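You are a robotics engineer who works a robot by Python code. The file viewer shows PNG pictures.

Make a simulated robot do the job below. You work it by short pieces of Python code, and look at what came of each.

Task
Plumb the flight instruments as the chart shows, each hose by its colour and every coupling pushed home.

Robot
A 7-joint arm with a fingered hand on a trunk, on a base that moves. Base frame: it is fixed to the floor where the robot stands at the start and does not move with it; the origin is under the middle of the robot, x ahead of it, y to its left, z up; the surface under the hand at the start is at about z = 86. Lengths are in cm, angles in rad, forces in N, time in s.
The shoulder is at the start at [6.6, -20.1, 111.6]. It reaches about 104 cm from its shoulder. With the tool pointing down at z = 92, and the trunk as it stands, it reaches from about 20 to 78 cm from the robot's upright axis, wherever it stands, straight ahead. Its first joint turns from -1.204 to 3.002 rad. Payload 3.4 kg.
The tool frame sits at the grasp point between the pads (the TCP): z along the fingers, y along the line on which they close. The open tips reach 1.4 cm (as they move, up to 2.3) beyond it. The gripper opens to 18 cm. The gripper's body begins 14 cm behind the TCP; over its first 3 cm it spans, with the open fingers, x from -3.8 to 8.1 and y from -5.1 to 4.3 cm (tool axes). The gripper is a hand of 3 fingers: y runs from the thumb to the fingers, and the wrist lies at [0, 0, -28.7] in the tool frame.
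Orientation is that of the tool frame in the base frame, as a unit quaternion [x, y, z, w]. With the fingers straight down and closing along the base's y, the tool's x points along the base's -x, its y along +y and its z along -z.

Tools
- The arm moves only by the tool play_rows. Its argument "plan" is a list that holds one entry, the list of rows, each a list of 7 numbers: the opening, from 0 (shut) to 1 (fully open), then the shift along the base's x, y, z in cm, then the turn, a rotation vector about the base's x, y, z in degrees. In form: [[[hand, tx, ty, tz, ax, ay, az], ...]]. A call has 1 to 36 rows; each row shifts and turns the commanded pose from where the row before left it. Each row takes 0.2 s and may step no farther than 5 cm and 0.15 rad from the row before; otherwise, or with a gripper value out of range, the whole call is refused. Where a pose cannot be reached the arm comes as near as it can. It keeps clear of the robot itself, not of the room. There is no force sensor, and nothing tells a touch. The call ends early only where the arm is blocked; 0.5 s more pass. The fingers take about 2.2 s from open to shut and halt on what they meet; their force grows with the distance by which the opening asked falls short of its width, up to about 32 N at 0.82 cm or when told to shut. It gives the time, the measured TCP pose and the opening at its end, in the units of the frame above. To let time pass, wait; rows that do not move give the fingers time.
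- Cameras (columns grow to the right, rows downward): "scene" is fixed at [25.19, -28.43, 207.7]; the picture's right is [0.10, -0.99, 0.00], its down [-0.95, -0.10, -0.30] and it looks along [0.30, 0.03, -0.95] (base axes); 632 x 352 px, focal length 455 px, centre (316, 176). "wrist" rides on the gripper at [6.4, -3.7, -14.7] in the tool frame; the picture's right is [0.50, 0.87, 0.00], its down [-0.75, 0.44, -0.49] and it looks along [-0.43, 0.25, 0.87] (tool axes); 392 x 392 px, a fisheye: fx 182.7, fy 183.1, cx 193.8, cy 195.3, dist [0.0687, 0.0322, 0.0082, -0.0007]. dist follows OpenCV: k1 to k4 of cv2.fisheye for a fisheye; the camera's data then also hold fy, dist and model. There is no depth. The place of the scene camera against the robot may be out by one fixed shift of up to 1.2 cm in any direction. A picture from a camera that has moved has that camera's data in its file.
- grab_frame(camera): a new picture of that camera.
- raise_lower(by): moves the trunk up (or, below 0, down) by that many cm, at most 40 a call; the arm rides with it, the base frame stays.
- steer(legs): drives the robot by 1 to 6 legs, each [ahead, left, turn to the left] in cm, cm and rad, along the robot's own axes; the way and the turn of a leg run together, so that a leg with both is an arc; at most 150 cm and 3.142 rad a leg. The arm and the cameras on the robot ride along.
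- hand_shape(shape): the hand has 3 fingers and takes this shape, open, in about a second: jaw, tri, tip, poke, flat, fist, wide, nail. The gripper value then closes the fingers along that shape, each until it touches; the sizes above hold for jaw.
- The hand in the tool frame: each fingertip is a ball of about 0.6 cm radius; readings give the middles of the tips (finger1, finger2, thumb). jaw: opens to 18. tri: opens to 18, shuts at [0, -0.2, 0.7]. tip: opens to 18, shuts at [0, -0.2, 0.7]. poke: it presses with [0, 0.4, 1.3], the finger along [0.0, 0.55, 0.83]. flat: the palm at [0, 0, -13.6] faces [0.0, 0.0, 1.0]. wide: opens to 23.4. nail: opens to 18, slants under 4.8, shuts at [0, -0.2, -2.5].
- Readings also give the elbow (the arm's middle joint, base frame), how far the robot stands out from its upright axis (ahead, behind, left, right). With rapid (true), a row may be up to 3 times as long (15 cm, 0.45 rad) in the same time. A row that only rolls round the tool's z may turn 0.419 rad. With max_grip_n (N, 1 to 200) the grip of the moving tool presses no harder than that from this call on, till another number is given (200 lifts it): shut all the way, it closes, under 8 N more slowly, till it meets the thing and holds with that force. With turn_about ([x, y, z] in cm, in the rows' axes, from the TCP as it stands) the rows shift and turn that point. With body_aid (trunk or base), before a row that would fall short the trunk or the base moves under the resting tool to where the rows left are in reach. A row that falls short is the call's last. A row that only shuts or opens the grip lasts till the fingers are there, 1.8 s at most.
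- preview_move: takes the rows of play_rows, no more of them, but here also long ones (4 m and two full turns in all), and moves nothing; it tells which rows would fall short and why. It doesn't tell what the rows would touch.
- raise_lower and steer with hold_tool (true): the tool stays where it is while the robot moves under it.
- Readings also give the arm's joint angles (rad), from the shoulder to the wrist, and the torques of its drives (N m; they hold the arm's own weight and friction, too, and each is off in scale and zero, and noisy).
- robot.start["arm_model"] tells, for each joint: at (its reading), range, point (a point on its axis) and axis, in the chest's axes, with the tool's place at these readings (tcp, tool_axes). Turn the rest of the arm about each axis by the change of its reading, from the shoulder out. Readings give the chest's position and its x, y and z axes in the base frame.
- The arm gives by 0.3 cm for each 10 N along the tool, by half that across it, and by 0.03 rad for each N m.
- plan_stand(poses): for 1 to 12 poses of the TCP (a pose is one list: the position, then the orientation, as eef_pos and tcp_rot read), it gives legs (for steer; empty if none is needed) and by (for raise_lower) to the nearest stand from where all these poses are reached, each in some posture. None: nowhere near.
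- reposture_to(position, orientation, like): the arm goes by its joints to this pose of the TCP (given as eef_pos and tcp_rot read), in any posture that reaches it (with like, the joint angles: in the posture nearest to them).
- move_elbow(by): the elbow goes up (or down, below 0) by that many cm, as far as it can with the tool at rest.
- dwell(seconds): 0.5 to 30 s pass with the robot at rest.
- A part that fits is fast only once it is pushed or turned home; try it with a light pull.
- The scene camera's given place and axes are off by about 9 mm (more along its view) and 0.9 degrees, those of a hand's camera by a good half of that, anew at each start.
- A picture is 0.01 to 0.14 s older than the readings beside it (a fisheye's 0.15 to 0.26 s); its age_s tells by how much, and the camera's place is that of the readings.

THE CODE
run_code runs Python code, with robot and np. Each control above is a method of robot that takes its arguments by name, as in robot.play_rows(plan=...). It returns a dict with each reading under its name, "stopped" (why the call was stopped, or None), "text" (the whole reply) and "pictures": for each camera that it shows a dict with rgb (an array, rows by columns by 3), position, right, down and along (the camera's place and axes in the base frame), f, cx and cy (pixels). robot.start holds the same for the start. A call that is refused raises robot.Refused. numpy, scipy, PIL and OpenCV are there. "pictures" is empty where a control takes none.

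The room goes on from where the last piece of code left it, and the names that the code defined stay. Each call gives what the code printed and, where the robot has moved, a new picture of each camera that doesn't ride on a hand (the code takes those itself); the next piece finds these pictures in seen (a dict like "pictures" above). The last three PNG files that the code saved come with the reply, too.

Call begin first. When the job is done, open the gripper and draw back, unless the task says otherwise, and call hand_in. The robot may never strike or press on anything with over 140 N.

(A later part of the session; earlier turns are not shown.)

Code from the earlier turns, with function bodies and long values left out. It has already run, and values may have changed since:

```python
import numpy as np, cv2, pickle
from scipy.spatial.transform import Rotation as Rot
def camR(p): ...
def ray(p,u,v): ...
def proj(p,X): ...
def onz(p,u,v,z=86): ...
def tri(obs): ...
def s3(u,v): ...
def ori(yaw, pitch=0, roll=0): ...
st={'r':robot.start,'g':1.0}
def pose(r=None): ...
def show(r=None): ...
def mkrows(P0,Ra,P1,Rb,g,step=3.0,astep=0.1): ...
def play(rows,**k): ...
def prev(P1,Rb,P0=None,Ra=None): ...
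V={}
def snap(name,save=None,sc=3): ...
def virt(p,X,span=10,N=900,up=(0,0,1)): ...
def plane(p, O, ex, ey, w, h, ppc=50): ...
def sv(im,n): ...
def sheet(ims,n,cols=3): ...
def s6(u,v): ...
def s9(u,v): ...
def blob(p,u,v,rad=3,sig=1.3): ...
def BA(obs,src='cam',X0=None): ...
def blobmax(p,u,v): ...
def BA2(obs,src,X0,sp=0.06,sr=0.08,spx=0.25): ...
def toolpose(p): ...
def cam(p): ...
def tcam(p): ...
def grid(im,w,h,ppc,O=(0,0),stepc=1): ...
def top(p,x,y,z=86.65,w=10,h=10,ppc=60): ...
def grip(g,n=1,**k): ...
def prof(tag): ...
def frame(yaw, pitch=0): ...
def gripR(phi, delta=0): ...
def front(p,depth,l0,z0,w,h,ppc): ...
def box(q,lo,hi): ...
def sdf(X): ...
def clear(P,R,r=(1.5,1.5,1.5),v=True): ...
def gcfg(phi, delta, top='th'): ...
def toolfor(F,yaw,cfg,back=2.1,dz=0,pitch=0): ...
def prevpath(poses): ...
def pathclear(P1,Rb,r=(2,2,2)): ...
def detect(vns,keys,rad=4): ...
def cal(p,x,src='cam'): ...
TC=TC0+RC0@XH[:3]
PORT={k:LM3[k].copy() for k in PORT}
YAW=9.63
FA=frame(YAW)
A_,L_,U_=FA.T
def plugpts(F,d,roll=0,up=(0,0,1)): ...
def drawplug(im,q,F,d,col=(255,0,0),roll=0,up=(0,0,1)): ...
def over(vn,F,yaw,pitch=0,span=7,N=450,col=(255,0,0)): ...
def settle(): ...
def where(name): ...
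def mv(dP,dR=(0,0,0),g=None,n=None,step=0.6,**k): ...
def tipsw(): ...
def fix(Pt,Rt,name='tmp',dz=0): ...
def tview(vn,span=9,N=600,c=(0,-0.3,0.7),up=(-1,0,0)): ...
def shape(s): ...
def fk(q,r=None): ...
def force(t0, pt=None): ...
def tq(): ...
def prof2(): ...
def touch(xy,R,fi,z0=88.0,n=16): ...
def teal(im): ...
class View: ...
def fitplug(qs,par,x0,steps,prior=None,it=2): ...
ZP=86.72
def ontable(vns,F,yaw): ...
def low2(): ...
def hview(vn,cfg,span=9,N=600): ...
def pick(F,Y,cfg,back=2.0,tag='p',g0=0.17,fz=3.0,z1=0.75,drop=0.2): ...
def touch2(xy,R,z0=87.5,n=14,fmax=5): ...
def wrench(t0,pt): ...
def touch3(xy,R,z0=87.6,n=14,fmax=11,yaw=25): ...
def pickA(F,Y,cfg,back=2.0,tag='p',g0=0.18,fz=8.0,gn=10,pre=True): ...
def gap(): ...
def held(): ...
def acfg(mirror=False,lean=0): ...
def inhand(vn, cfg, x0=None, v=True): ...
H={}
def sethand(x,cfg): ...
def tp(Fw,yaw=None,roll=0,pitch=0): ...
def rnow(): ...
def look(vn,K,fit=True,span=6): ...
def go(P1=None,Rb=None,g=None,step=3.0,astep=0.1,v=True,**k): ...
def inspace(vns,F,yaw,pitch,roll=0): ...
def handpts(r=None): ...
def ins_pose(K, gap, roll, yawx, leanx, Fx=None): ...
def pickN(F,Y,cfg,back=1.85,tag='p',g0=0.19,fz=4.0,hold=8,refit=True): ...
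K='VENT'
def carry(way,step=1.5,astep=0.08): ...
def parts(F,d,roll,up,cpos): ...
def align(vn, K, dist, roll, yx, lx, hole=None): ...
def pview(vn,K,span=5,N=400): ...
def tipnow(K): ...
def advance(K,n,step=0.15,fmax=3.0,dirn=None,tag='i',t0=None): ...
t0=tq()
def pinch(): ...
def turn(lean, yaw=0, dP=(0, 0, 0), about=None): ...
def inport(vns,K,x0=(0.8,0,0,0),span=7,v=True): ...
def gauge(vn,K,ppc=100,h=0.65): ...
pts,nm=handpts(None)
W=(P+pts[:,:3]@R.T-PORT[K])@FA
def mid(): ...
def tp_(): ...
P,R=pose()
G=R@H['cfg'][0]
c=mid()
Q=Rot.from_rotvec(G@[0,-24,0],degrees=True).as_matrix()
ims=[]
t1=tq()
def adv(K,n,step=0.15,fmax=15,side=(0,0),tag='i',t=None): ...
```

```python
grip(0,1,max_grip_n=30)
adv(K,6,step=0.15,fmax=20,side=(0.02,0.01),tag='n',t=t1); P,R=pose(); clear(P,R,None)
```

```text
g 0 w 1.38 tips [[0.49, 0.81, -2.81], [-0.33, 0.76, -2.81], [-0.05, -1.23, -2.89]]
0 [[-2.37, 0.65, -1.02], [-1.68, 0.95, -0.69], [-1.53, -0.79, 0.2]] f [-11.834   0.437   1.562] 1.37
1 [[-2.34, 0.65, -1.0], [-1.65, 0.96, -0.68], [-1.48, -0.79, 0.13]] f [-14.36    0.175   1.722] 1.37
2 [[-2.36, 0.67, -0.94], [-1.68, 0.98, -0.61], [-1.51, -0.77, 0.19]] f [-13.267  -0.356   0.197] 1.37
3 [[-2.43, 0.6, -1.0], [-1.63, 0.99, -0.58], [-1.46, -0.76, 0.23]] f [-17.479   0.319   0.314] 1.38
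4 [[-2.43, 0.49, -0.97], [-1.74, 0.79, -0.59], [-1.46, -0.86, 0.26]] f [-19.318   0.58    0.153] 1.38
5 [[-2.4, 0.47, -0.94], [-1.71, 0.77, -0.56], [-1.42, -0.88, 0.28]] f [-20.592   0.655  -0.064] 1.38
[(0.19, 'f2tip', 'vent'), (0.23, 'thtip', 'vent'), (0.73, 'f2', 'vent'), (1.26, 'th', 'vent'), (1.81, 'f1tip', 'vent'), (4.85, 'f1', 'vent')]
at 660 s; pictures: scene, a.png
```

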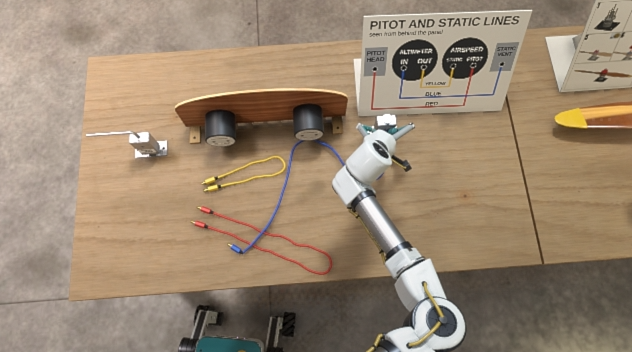

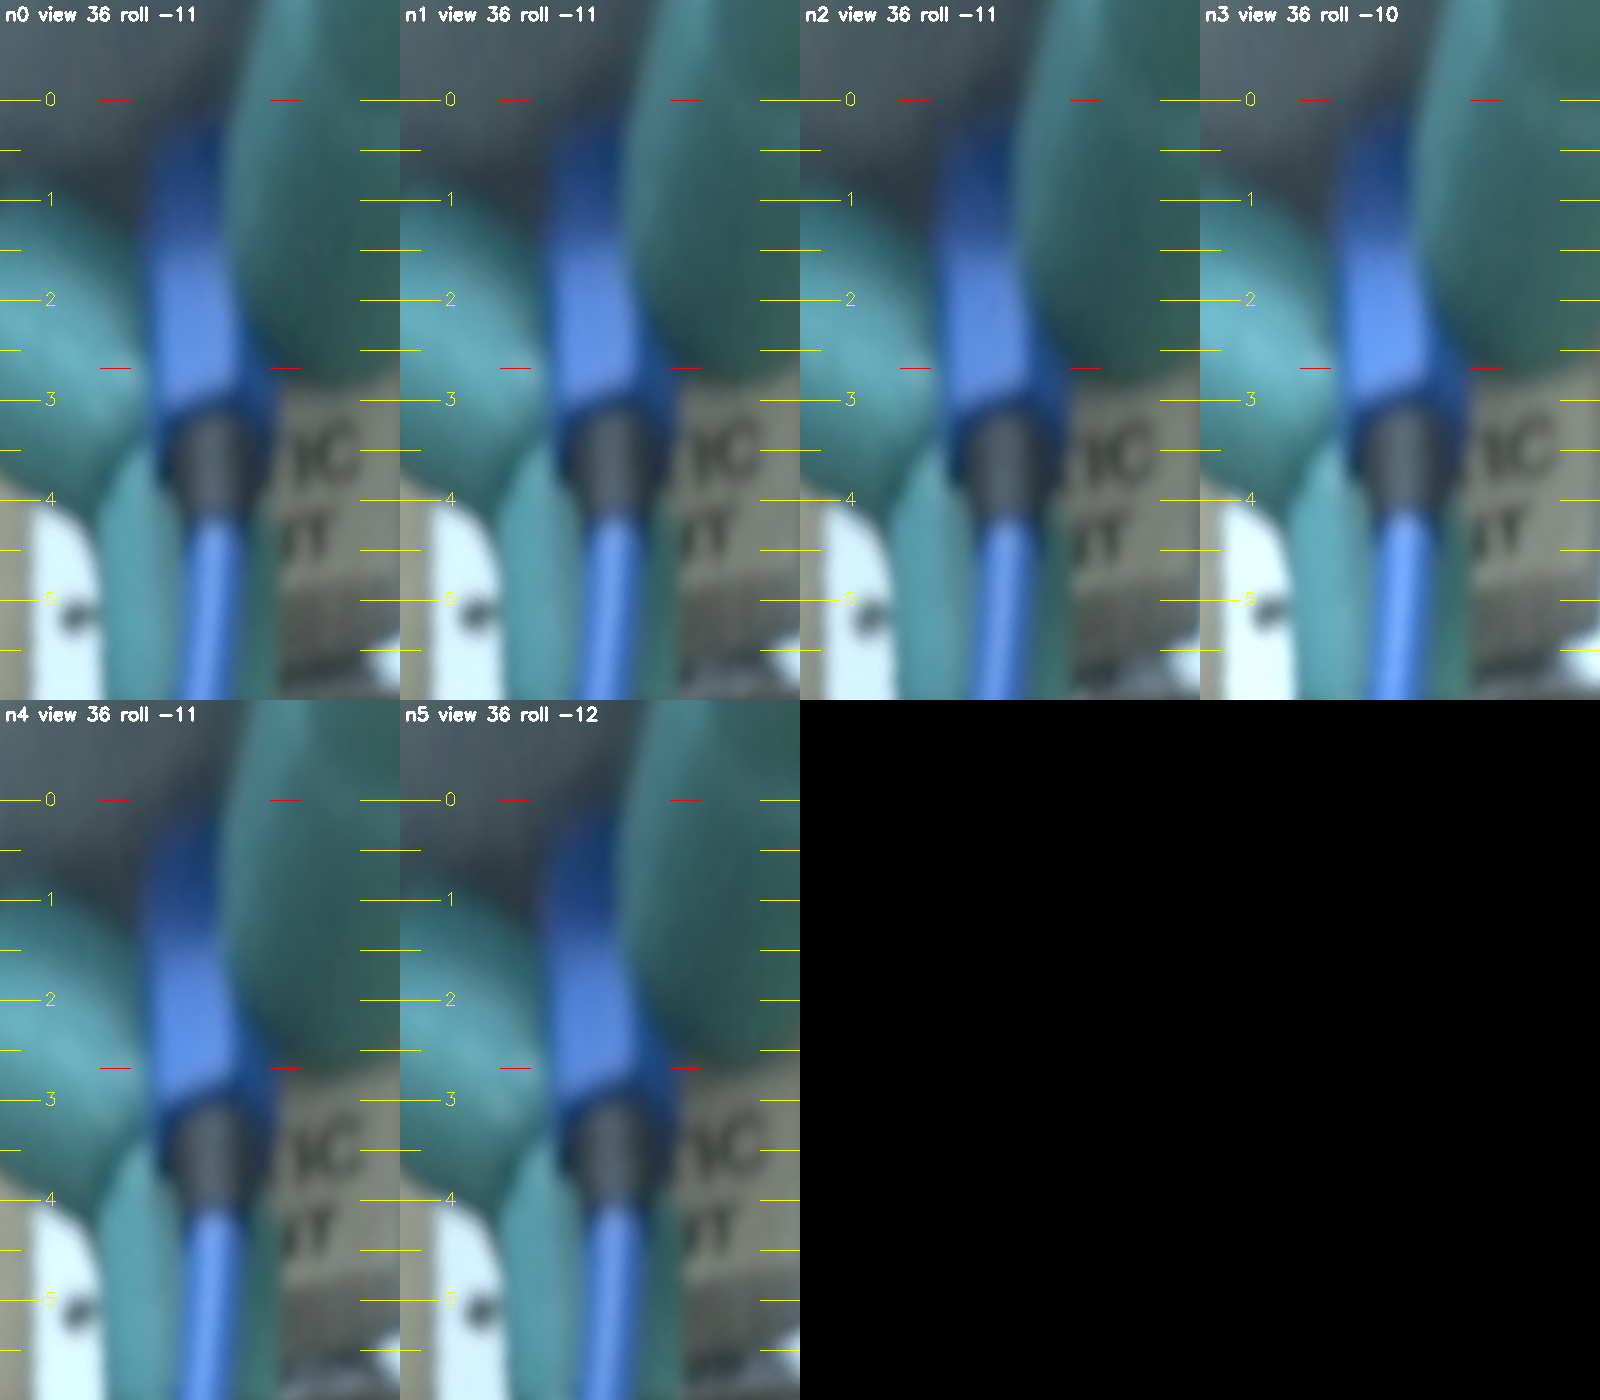

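```python
ims=[]
for i in range(10):
    mv(-A_*(0.3 if i<3 else 0.15)); f=FA.T@force(t1); print(i,tp_(),f)
    if i==3: grip(0,1,max_grip_n=12)
    if i>=3: snap('o%d'%i); ims.append(gauge('o%d'%i,K))
    if f[0]>3.5: break
sheet(ims[-4:],'a.png',4)
```

```text
0 [[-2.4, 0.48, -0.95], [-1.71, 0.78, -0.57], [-1.42, -0.87, 0.28]] [-15.638  -0.332   0.118]
1 [[-2.43, 0.49, -0.96], [-1.73, 0.79, -0.58], [-1.45, -0.86, 0.27]] [-12.557  -0.53    0.393]
2 [[-2.46, 0.5, -0.95], [-1.69, 0.87, -0.55], [-1.49, -0.85, 0.27]] [-9.301 -0.876  0.555]
3 [[-2.45, 0.53, -0.96], [-1.62, 0.81, -0.58], [-1.48, -0.83, 0.27]] [-6.188 -1.012  0.769]
g 0 w 1.26 tips [[0.46, 0.82, -2.66], [-0.29, 0.68, -2.72], [-0.02, -1.26, -2.68]]
4 [[-2.34, 0.7, -1.03], [-1.72, 0.92, -0.64], [-1.51, -0.84, 0.19]] [-3.978 -0.344  0.641]
5 [[-2.37, 0.72, -1.03], [-1.76, 0.94, -0.64], [-1.58, -0.96, 0.2]] [-1.088 -0.515  0.794]
6 [[-2.44, 0.76, -0.96], [-1.66, 0.98, -0.55], [-1.65, -0.92, 0.27]] [ 0.803 -0.639  0.826]
7 [[-2.46, 0.76, -0.94], [-1.68, 0.99, -0.53], [-1.67, -0.91, 0.29]] [ 1.878 -0.311  0.77 ]
8 [[-2.47, 0.72, -0.85], [-1.59, 1.02, -0.59], [-1.67, -0.87, 0.23]] [ 5.321 -0.485  0.735]
at 665 s; pictures: scene, a.png
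```

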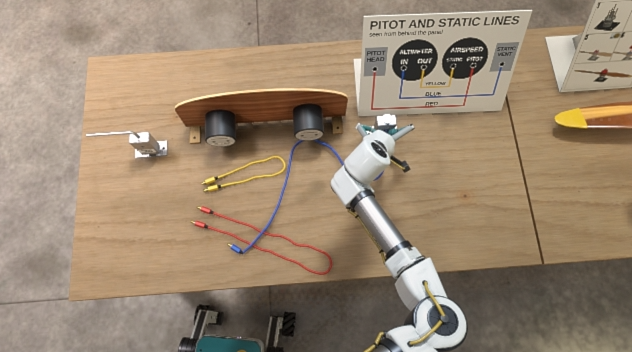

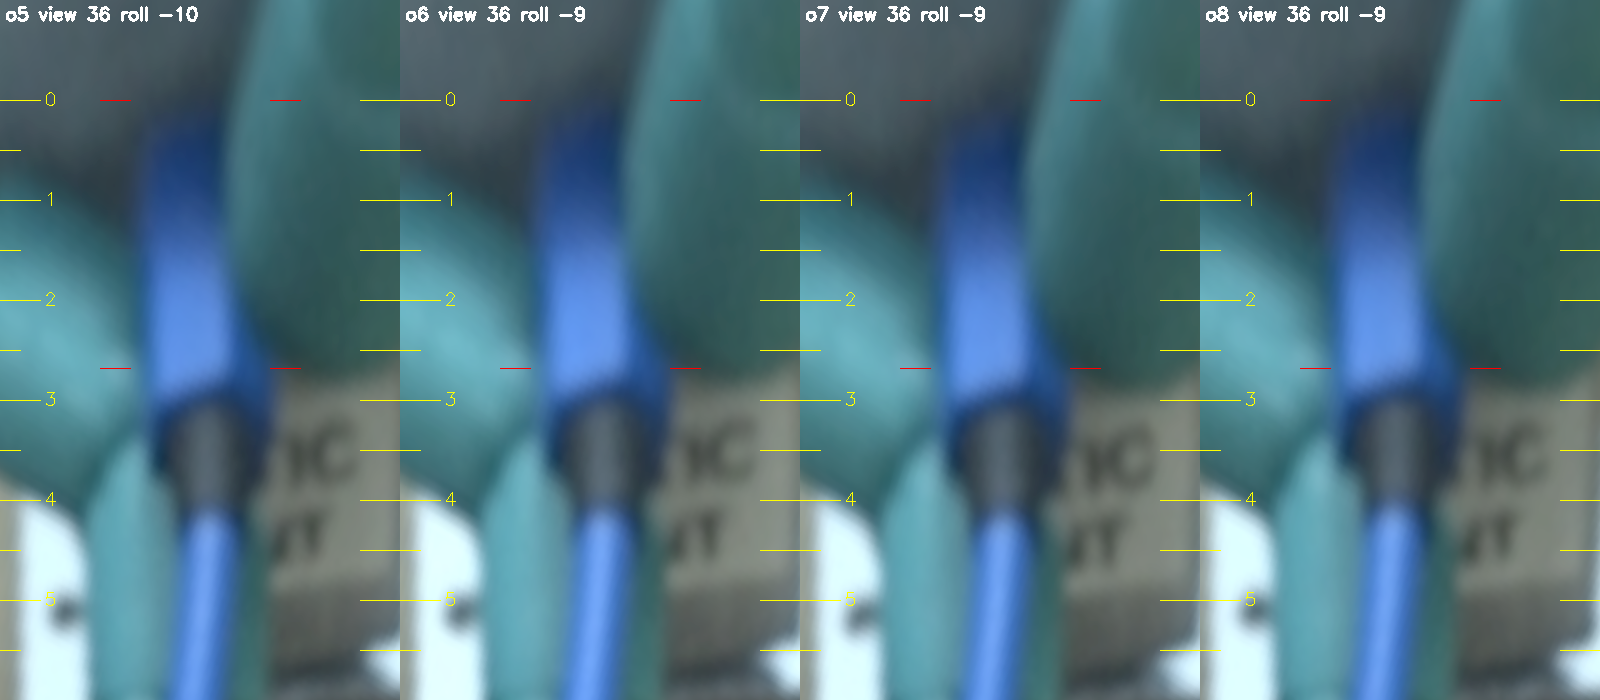

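```python
mv(A_*0.3); print(FA.T@force(t1)); grip(0.24,1); t2=tq(); print(tp_()); snap('q0')
P,R=pose(); mv(-R[:,2]*2.0-A_*0.3,step=0.5); print(FA.T@force(t2)); snap('q1')
mv(-R[:,2]*2.5,step=0.6); print(FA.T@force(t2)); snap('q2')
sheet([cv2.resize(V[n]['rgb'],None,fx=1.6,fy=1.6,interpolation=cv2.INTER_CUBIC) for n in ('q0','q1','q2')],'a.png',3)
sheet([gauge(n,K) for n in ('q0','q1','q2')],'b.png',3)
```

```text
[0.273 0.239 1.369]
g 0.24 w 4.25 tips [[2.39, 1.27, -2.47], [-2.0, 1.38, -2.75], [-0.06, -2.78, -2.42]]
[[-4.35, 0.09, -2.15], [-0.89, 2.15, -0.38], [-1.41, -2.29, 0.7]]
[8.277 2.584 1.879]
[7.948 2.884 2.388]
at 670 s; pictures: scene, a.png, b.png
```

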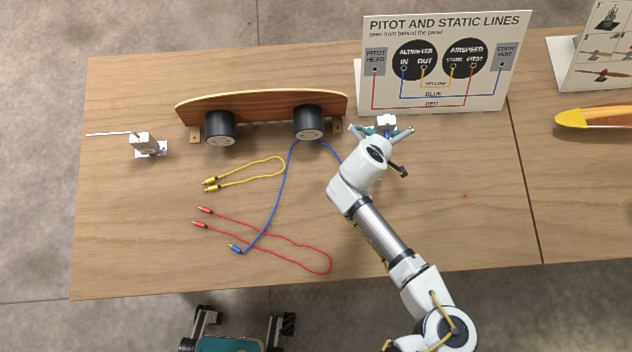

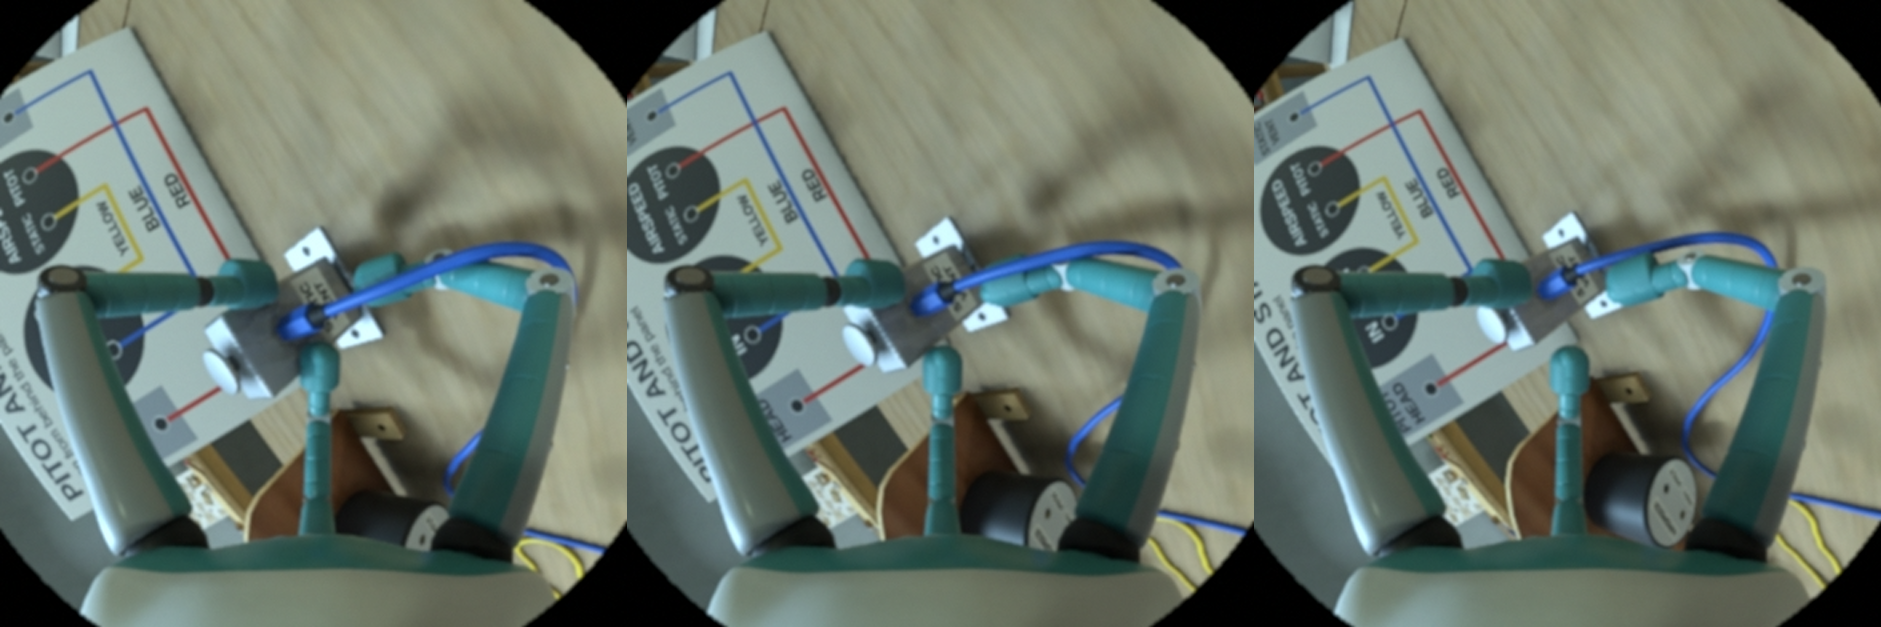

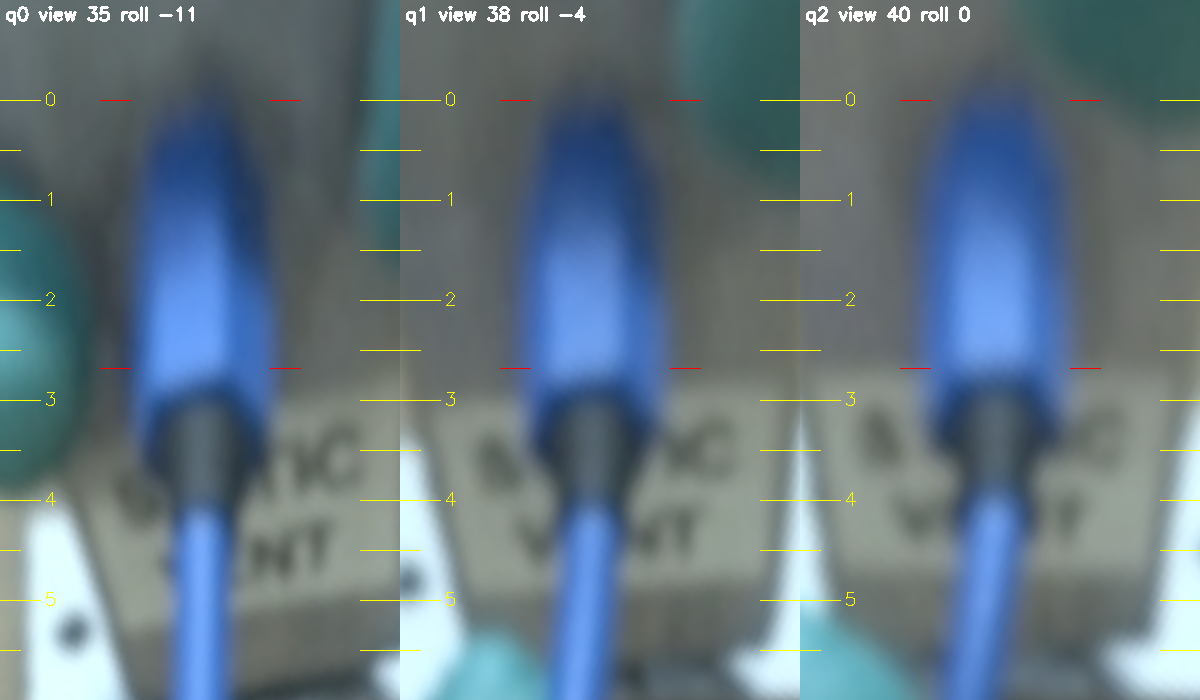

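```python
P,R=pose(); mv(-R[:,2]*4+[0,0,3],step=1.5)
R1=ori(YAW+70,0); camw=PORT[K]-A_*1.2+U_*19.5-L_*2.0; P1=camw-R1@TC; print(P1); 
P,R=pose(); P2=P1+[0,0,6]; print(pathclear(P2,R1,None)[:3]); clear(P1,R1,None); prevpath([(P2,R1),(P1,R1)])
```

```text
[ 71.476 -38.862  96.994]
((2.53, 'th', 'chart'), np.float64(1.0))
[(2.02, 'thtip', 'vent'), (2.53, 'th', 'chart'), (3.21, 'th', 'vent'), (4.47, 'f1tip', 'vent'), (6.2, 'f2tip', 'vent'), (6.66, 'f1', 'vent')]
3 every row is in reach
fingertips at the last pose, as now bent (base frame): [[69.9, -41.0, 99.7], [70.7, -36.2, 99.6], [74.4, -39.4, 99.6]]
at 671 s; pictures: scene
```

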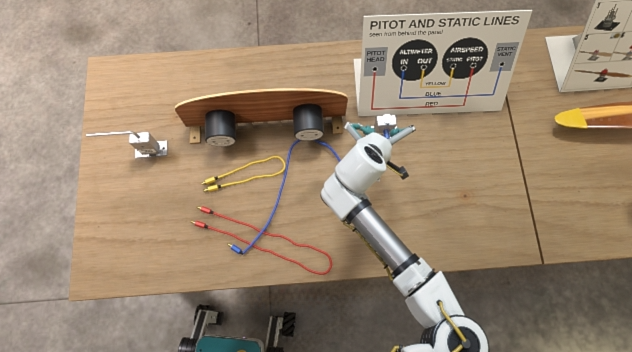

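```python
R1=ori(YAW+75,0); camw=PORT[K]-A_*2.5+U_*17.5-L_*2.0; P1=camw-R1@TC; P2=P1+[0,0,6]; print(pathclear(P2,R1,None)); clear(P1,R1,None)
go(P2,R1,step=1.5,astep=0.08); go(P1,R1,step=1.5); settle(); snap('q3')
sheet([gauge('q3',K),gauge('q3',K,h=0)],'a.png',2); sv(cv2.resize(V['q3']['rgb'],None,fx=2.5,fy=2.5,interpolation=cv2.INTER_CUBIC),'b.png')
```

```text
((4.24, 'th', 'chart'), np.float64(1.0))
[(0.99, 'thtip', 'vent'), (1.62, 'th', 'vent'), (4.24, 'th', 'chart'), (5.89, 'f1tip', 'vent'), (6.96, 'th', 'panel'), (7.14, 'f2tip', 'vent')]
t 674.7 pos [ 69.72 -39.25 101.29] yaw,roll,pitch [84.57  0.01  0.16] w 4.33 stop None q [1.571, 0.75, -1.417, 1.171, 1.499, -1.686, -2.632]
t 676.3 pos [ 69.68 -39.37  95.01] yaw,roll,pitch [84.57  0.01  0.16] w 4.33 stop None q [1.506, 0.759, -1.47, 1.18, 1.492, -1.58, -2.63]
at 677 s; pictures: scene, a.png, b.png
```

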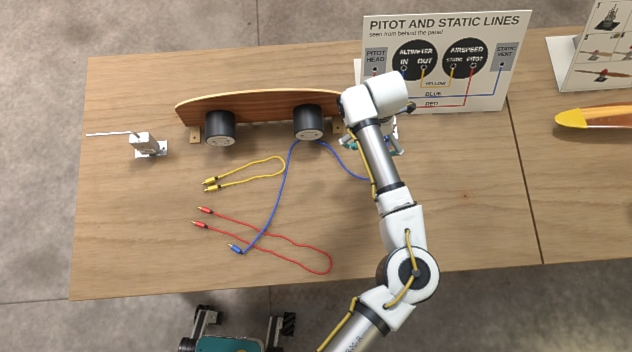

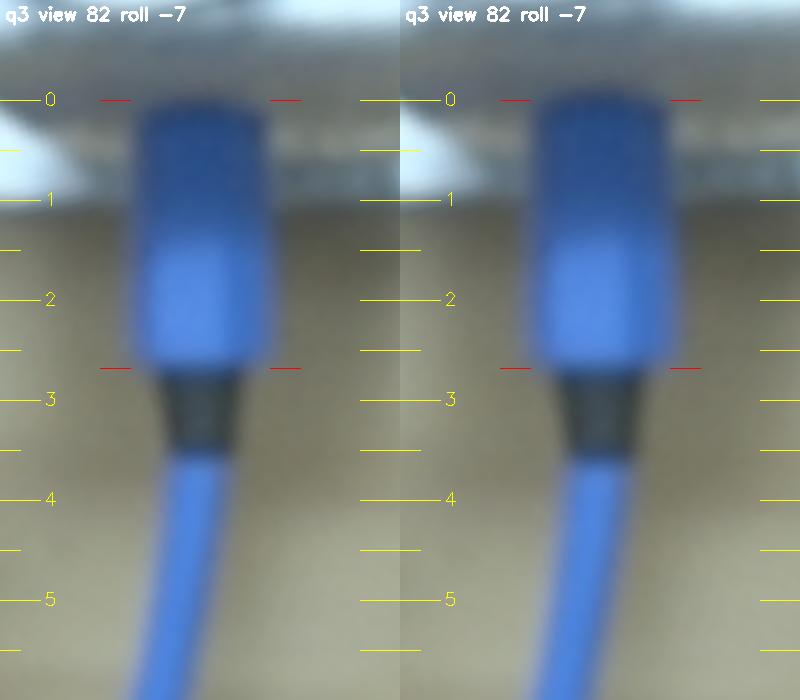

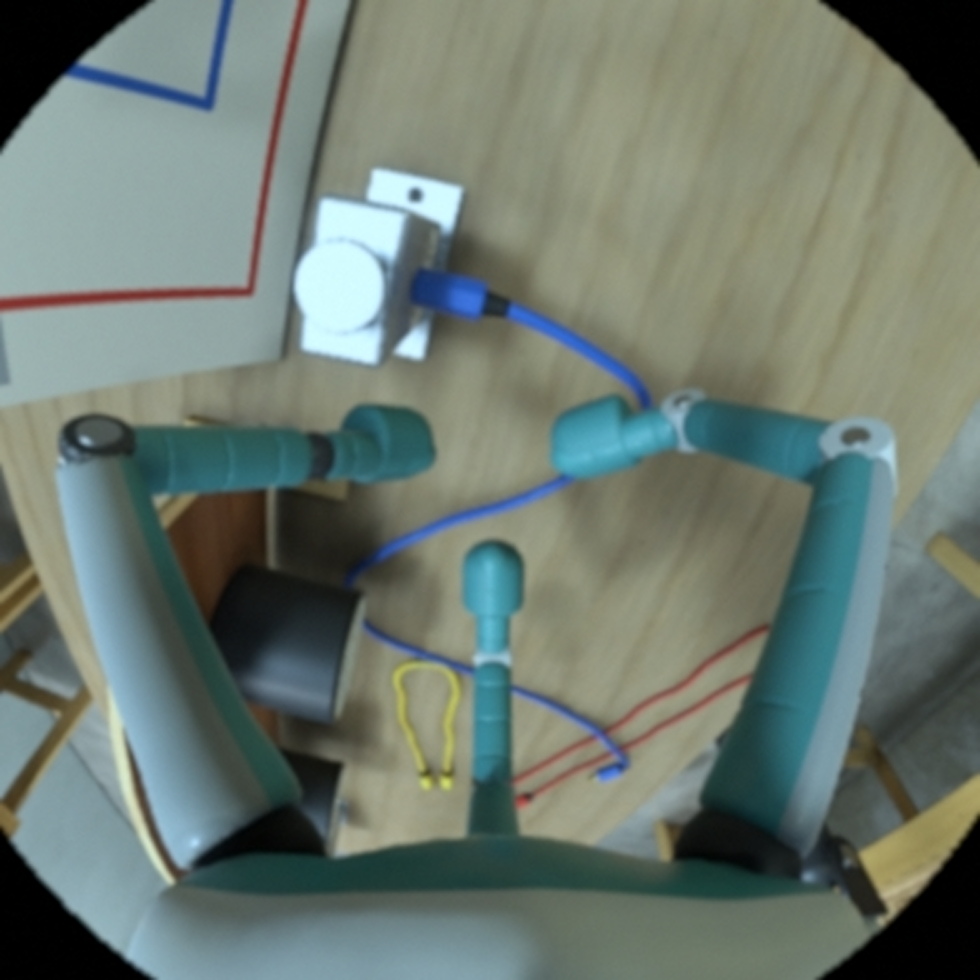

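```python
mv([-3,0,6],step=2)
R1=ori(100,0); way=[(np.array([56,-25,103.]),R1),(np.array([53,0,97.]),R1),(np.array([54,3,90.]),R1)]
prevpath(way)
for P1,R1 in way:
    print(pathclear(P1,R1,None)); go(P1,R1,step=2.5)
settle(); snap('y0'); sv(top(V['y0'],54,0,w=24,h=24,ppc=40),'a.png')
```

```text
4 every row is in reach
fingertips at the last pose, as now bent (base frame): [[53.1, 0.4, 92.5], [52.3, 5.2, 92.3], [56.8, 3.5, 92.3]]
((7.23, 'thtip', 'vent'), np.float64(0.0))
t 680.4 pos [ 56.14 -25.05 103.17] yaw,roll,pitch [100.3   -0.15  -0.18] w 4.33 stop None q [1.58, 0.92, -1.405, 1.923, 1.607, -1.723, -2.318]
((9.09, 'th', 'alt'), np.float64(1.0))
t 683.1 pos [52.78  0.07 96.79] yaw,roll,pitch [99.82  0.12 -0.4 ] w 4.33 stop None q [1.497, 0.443, -1.489, 1.906, 1.497, -1.646, -1.855]
((4.2, 'th', 'alt'), np.float64(1.0))
t 684.3 pos [54.18  3.01 89.94] yaw,roll,pitch [99.82  0.21  0.42] w 4.33 stop None q [1.401, 0.36, -1.552, 1.789, 1.386, -1.559, -1.885]
at 685 s; pictures: scene, a.png
```

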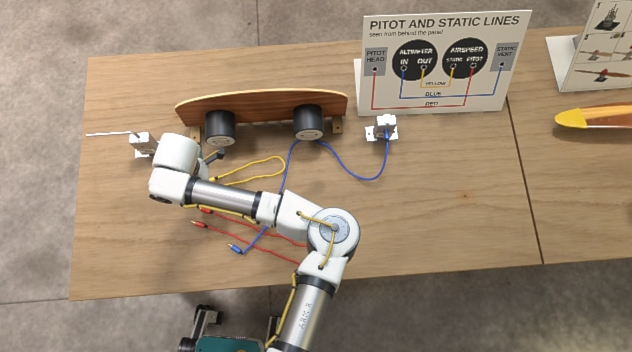

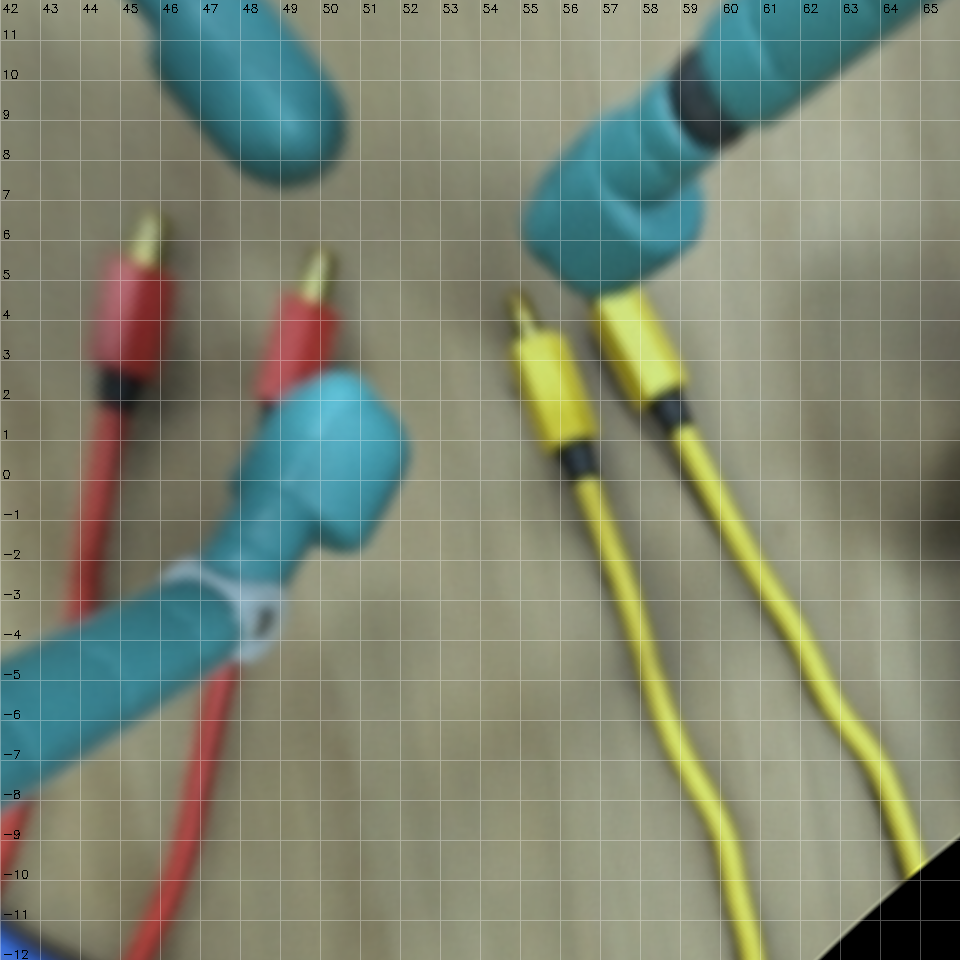

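```python
FY2,YY2=ontable(['y0'],[55.4,3.4],110); FY1,YY1=ontable(['y0'],[57.4,4.6],119)
grip(0,1,max_grip_n=5); t=np.array(st['r']['fingertips']); cz=t.mean(0); print(cz)
R1=ori(40,0)
def cl(x,y,z): return np.array([x,y,z])-R1@cz
for p in (cl(60.2,-4.6,90),cl(60.2,-4.6,86.8),cl(55.9,-0.5,86.8)): clear(p,R1,None)
print(pathclear(cl(59,-4.6,91),R1,None)); go(cl(59,-4.6,91),R1,step=1.5); go(cl(60.2,-4.6,88.6),R1,step=1); settle(); snap('y1'); print(tipsw())
im=top(V['y1'],58,-2,z=86.35,w=16,h=16,ppc=50)
for p in tipsw(): cv2.circle(im,(int((p[0]-50)*50),int((6-p[1])*50)),30,(255,0,0),1)
sv(im,'a.png')
```

```text
plug [55.39   3.336] 110.4484502780277 412.07791761848455
plug [57.367  4.384] 117.89680224246047 367.1922380645053
g 0 w 0.0 tips [[0.65, 0.25, -2.35], [-0.37, 0.27, -2.36], [-0.01, -0.5, -2.45]]
[ 0.09   0.007 -2.387]
[(3.29, 'f2', 'alt'), (3.33, 'f1tip', 'table'), (3.34, 'f2tip', 'table'), (3.43, 'thtip', 'table'), (5.34, 'f1', 'table'), (5.35, 'f2', 'table')]
[(0.13, 'f1tip', 'table'), (0.14, 'f2tip', 'table'), (0.23, 'thtip', 'table'), (2.14, 'f1', 'table'), (2.15, 'f2', 'table'), (2.21, 'th', 'table')]
[(0.13, 'f1tip', 'table'), (0.14, 'f2tip', 'table'), (0.23, 'thtip', 'table'), (2.14, 'f1', 'table'), (2.15, 'f2', 'table'), (2.21, 'th', 'table')]
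((3.38, 'th', 'alt'), np.float64(0.36))
t 689.7 pos [59.09 -4.54 88.55] yaw,roll,pitch [40.13  0.12 -0.32] w 0.0 stop None q [1.36, 0.461, -1.494, 1.698, 1.358, -1.574, -1.042]
t 690.7 pos [60.26 -4.6  86.39] yaw,roll,pitch [40.13 -0.04  0.11] w 0.0 stop None q [1.332, 0.443, -1.51, 1.642, 1.321, -1.536, -1.075]
[[59.576 -4.805 88.729]
 [60.343 -4.132 88.74 ]
 [60.564 -4.953 88.831]]
at 691 s; pictures: scene, a.png
```

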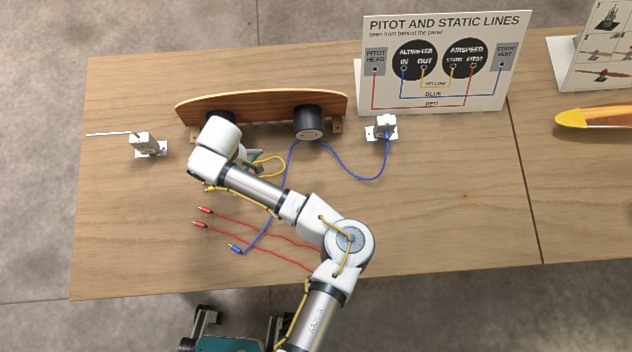

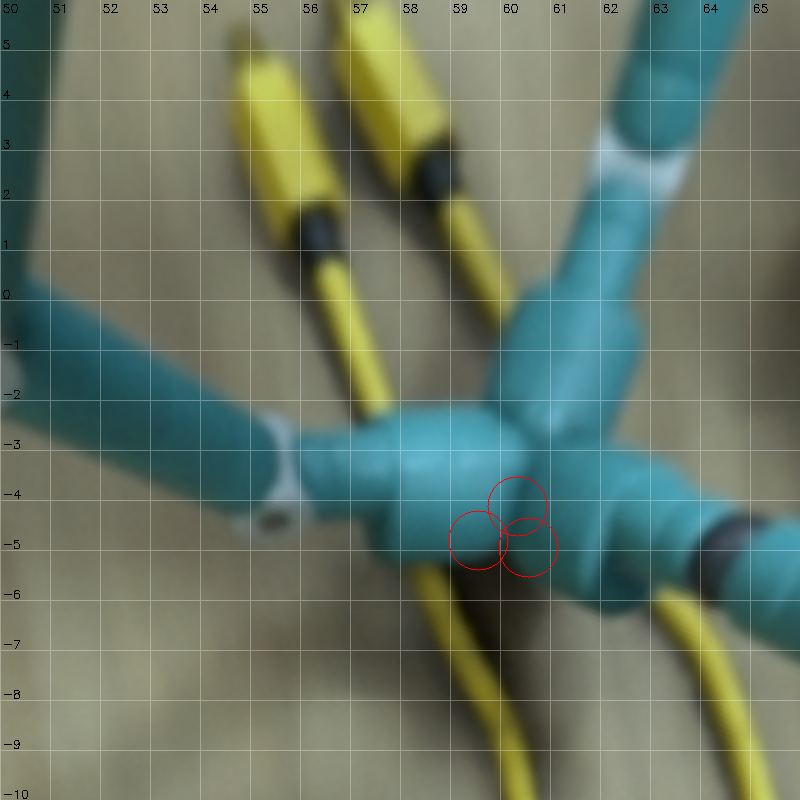

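```python
t2=tq(); mv([0,0,86.82-tipsw()[:,2].mean()],step=0.5); print(force(t2),tipsw()[:,2])
mv([-2.6,1.6,0],step=0.4); print(force(t2),tipsw()[:,2]); snap('y2')
mv([-1.6,2.2,0],step=0.4); print(force(t2),tipsw()[:,2]); snap('y3')
mv([0.6,0,0]); mv([0,0,4],step=0.8); settle(); snap('y4')
sheet([top(V[n],56,0,z=86.6,w=16,h=16,ppc=40) for n in ('y2','y3','y4')],'a.png',3)
```

```text
[-1.377 -0.77   2.719] [86.979 86.82  87.031]
[ 0.854 -0.854  3.367] [86.747 86.68  86.722]
[ 0.619 -1.924  3.652] [86.919 86.771 86.81 ]
at 699 s; pictures: scene, a.png
```

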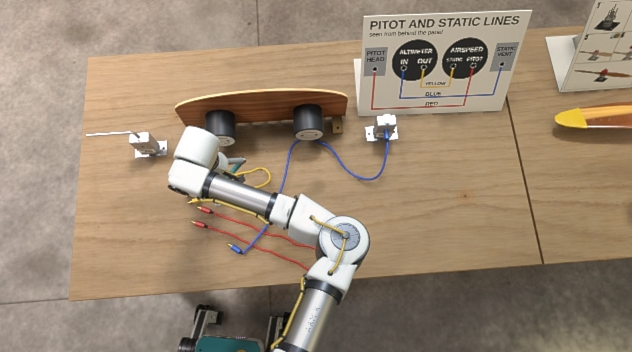

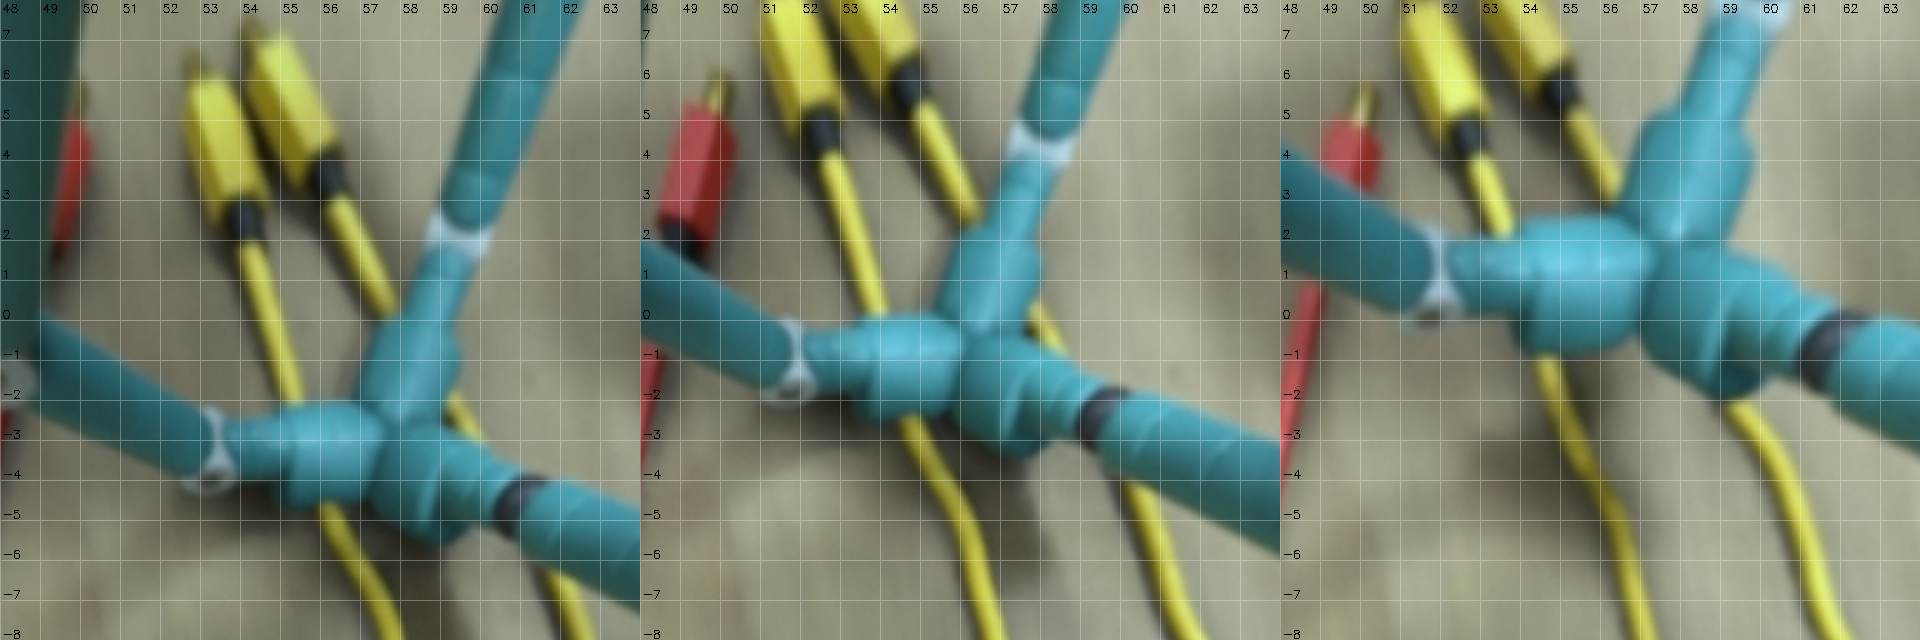

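```python
mv([-2,3,5],step=1.5)
go(None,ori(115,0),step=1.5)
r=robot.hand_shape(shape='poke'); st['r']=r; print(r['fingertips'],r['grip_width']); settle(); snap('y5'); print(tipsw())
sv(top(V['y5'],55,5,z=86.7,w=18,h=18,ppc=45),'a.png'); sv(cv2.resize(V['y5']['rgb'],None,fx=2,fy=2,interpolation=cv2.INTER_CUBIC),'b.png')
```

```text
t 704.1 pos [54.55  2.06 93.19] yaw,roll,pitch [114.75   0.22   0.13] w 0.0 stop None q [1.457, 0.379, -1.515, 1.808, 1.447, -1.604, -2.15]
[[1.35, 0.76, -4.11], [-1.3, 0.75, -4.42], [-0.01, 0.09, 0.8]] 0.0
[[54.348  0.54  97.777]
 [53.277  3.03  97.826]
 [54.536  2.111 92.52 ]]
at 706 s; pictures: scene, a.png, b.png
```

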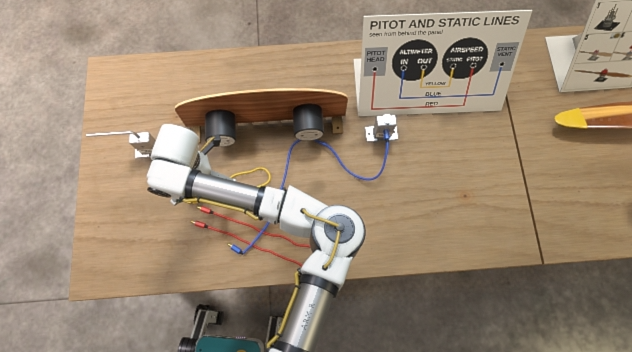

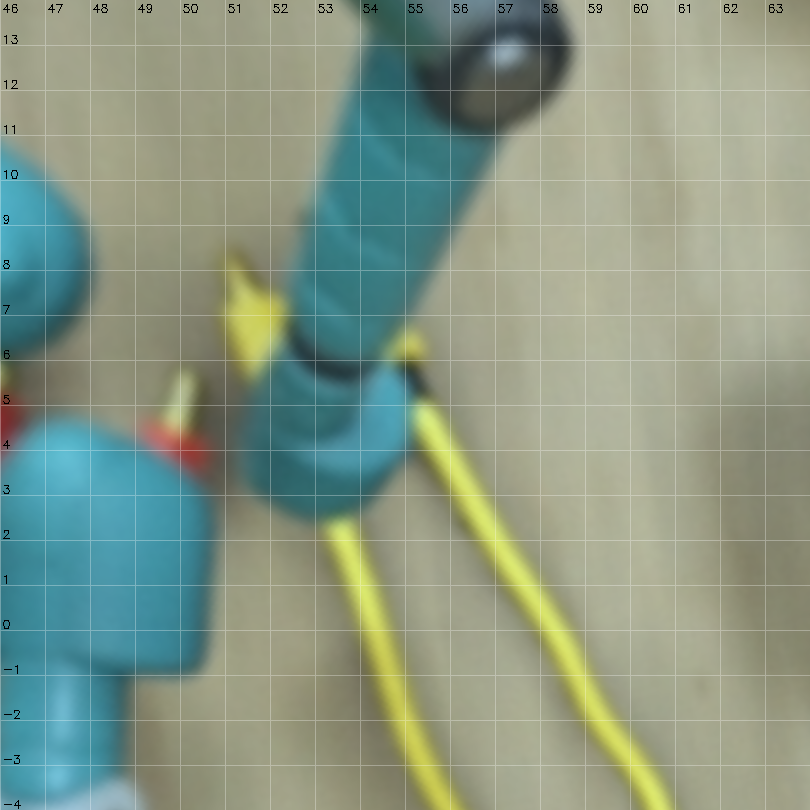

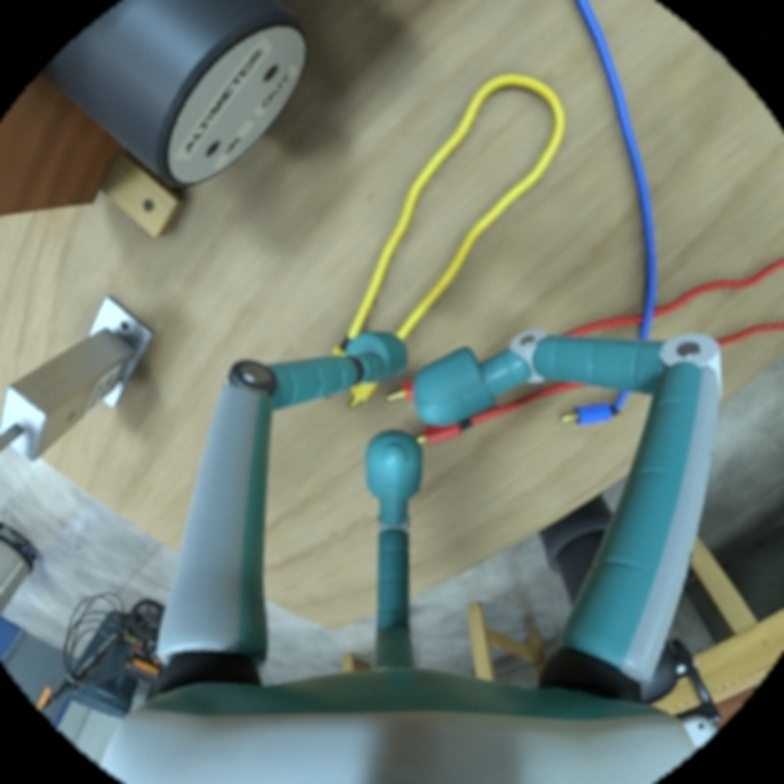

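```python
st['g']=1.0
T=tipsw()[2]; mv(np.array([53.9,4.4,88.8])-T,step=1); settle(); print(st['r']['fingertips']); T=tipsw()[2]; mv(np.array([53.9,4.4,88.4])-T); t2=tq(); snap('y6')
for i in range(6):
    mv([0,0,-0.27]); f=force(t2); print(tipsw()[2],f)
    if f[2]>1.8 or tipsw()[2][2]<86.85: break
snap('y7'); e=frame(118)
mv(-e[:,1]*1.2+e[:,0]*0.3,step=0.3); print(tipsw()[2],force(t2)); snap('y8')
mv(-e[:,1]*2.0+e[:,0]*1.4,step=0.3); print(tipsw()[2],force(t2)); snap('y9')
sheet([top(V[n],55,5,z=86.6,w=16,h=16,ppc=40) for n in ('y7','y8','y9')],'a.png',3)
```

```text
[[1.28, 0.83, -4.59], [-1.43, 0.76, -4.63], [-0.05, -0.01, 0.67]]
[54.125  4.33  87.96 ] [ 0.218  0.374 -0.269]
[53.945  4.4   87.69 ] [ 0.336  0.201 -0.301]
[53.905  4.42  87.46 ] [ 0.162 -0.177 -0.207]
[53.955  4.31  87.34 ] [ 0.092 -0.18  -0.208]
[54.035  4.39  86.83 ] [ 0.33  -0.153 -0.208]
[54.837  5.138 86.75 ] [ 0.247 -0.218 -1.218]
[56.018  7.335 86.87 ] [ 0.348 -0.153 -1.991]
at 715 s; pictures: scene, a.png
```

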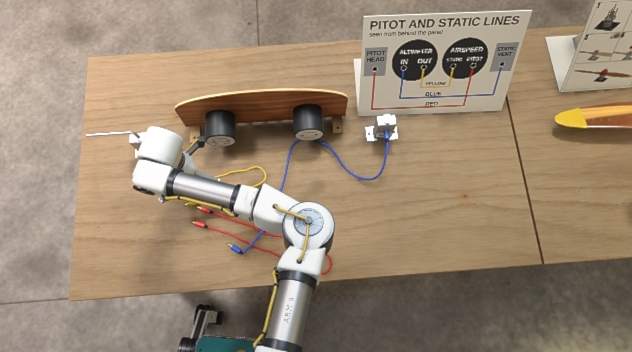

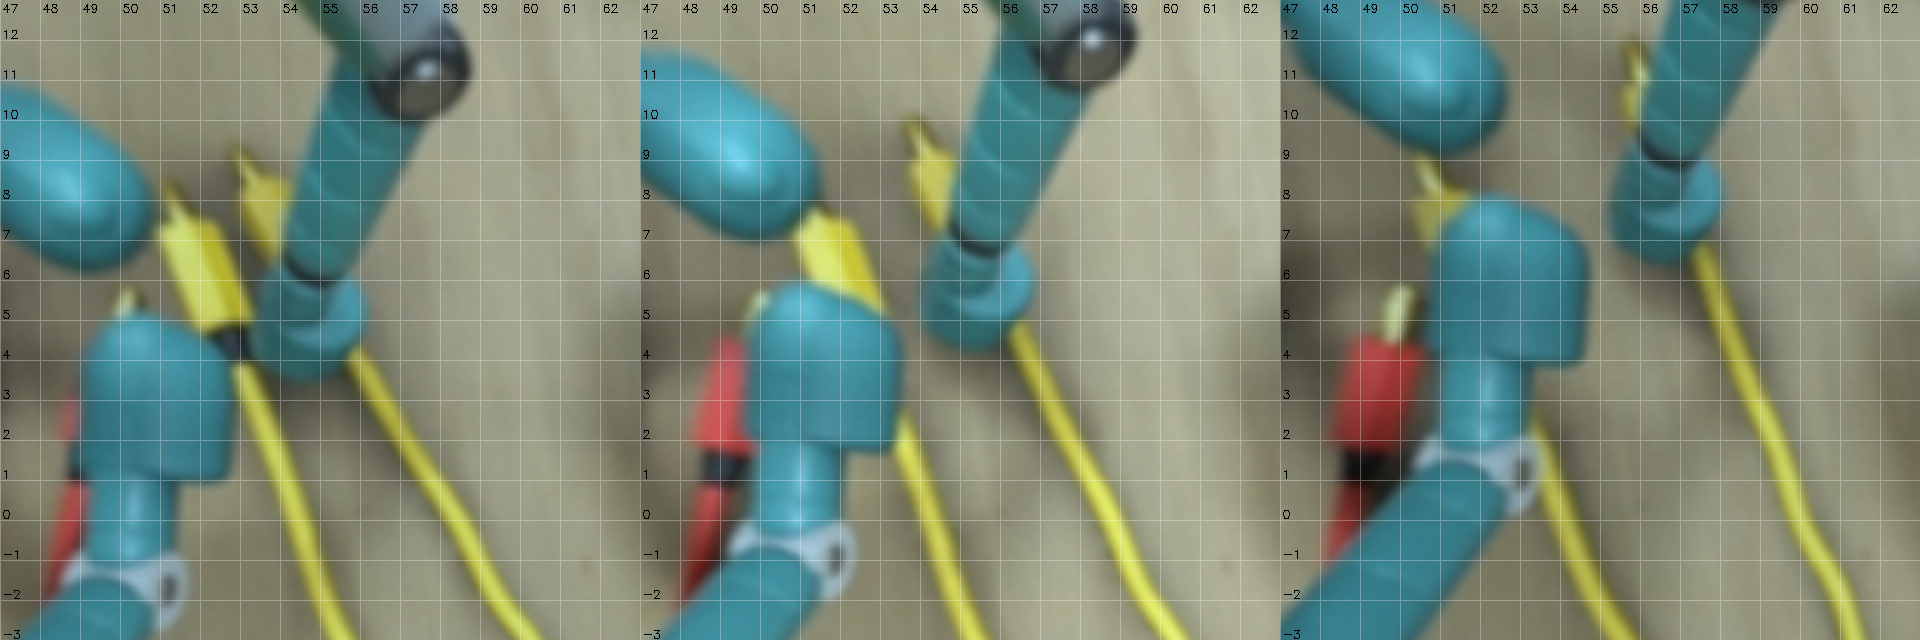

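```python
mv(e[:,1]*0.6,step=0.3); mv([-0.3,0,2],step=0.5); settle(); snap('y10'); mv([-3,0,11],step=2)
P,R=pose(); print(P); shape('nail'); grip(0.19,1,max_grip_n=5)
cfg=acfg(); Pg,Rg=toolfor([56,10.5,ZP],110,cfg); print(pathclear(Pg+[0,0,5],Rg,None)); go(Pg+[0,0,5],Rg,step=1.5); settle(); snap('y11')
sv(top(V['y11'],55,7,z=86.7,w=18,h=18,ppc=45),'a.png')
```

```text
[ 51.97   6.95 100.54]
g 0.19 w 3.37 tips [[1.98, 1.08, -2.43], [-2.04, 1.26, -2.45], [0.01, -2.28, -2.56]]
((5.02, 'f1tip', 'table'), np.float64(1.0))
t 725.7 pos [56.57  8.52 89.33] yaw,roll,pitch [110.04   0.    -0.  ] w 3.4 stop None q [1.396, 0.199, -1.552, 1.595, 1.372, -1.557, -2.091]
at 726 s; pictures: scene, a.png
```

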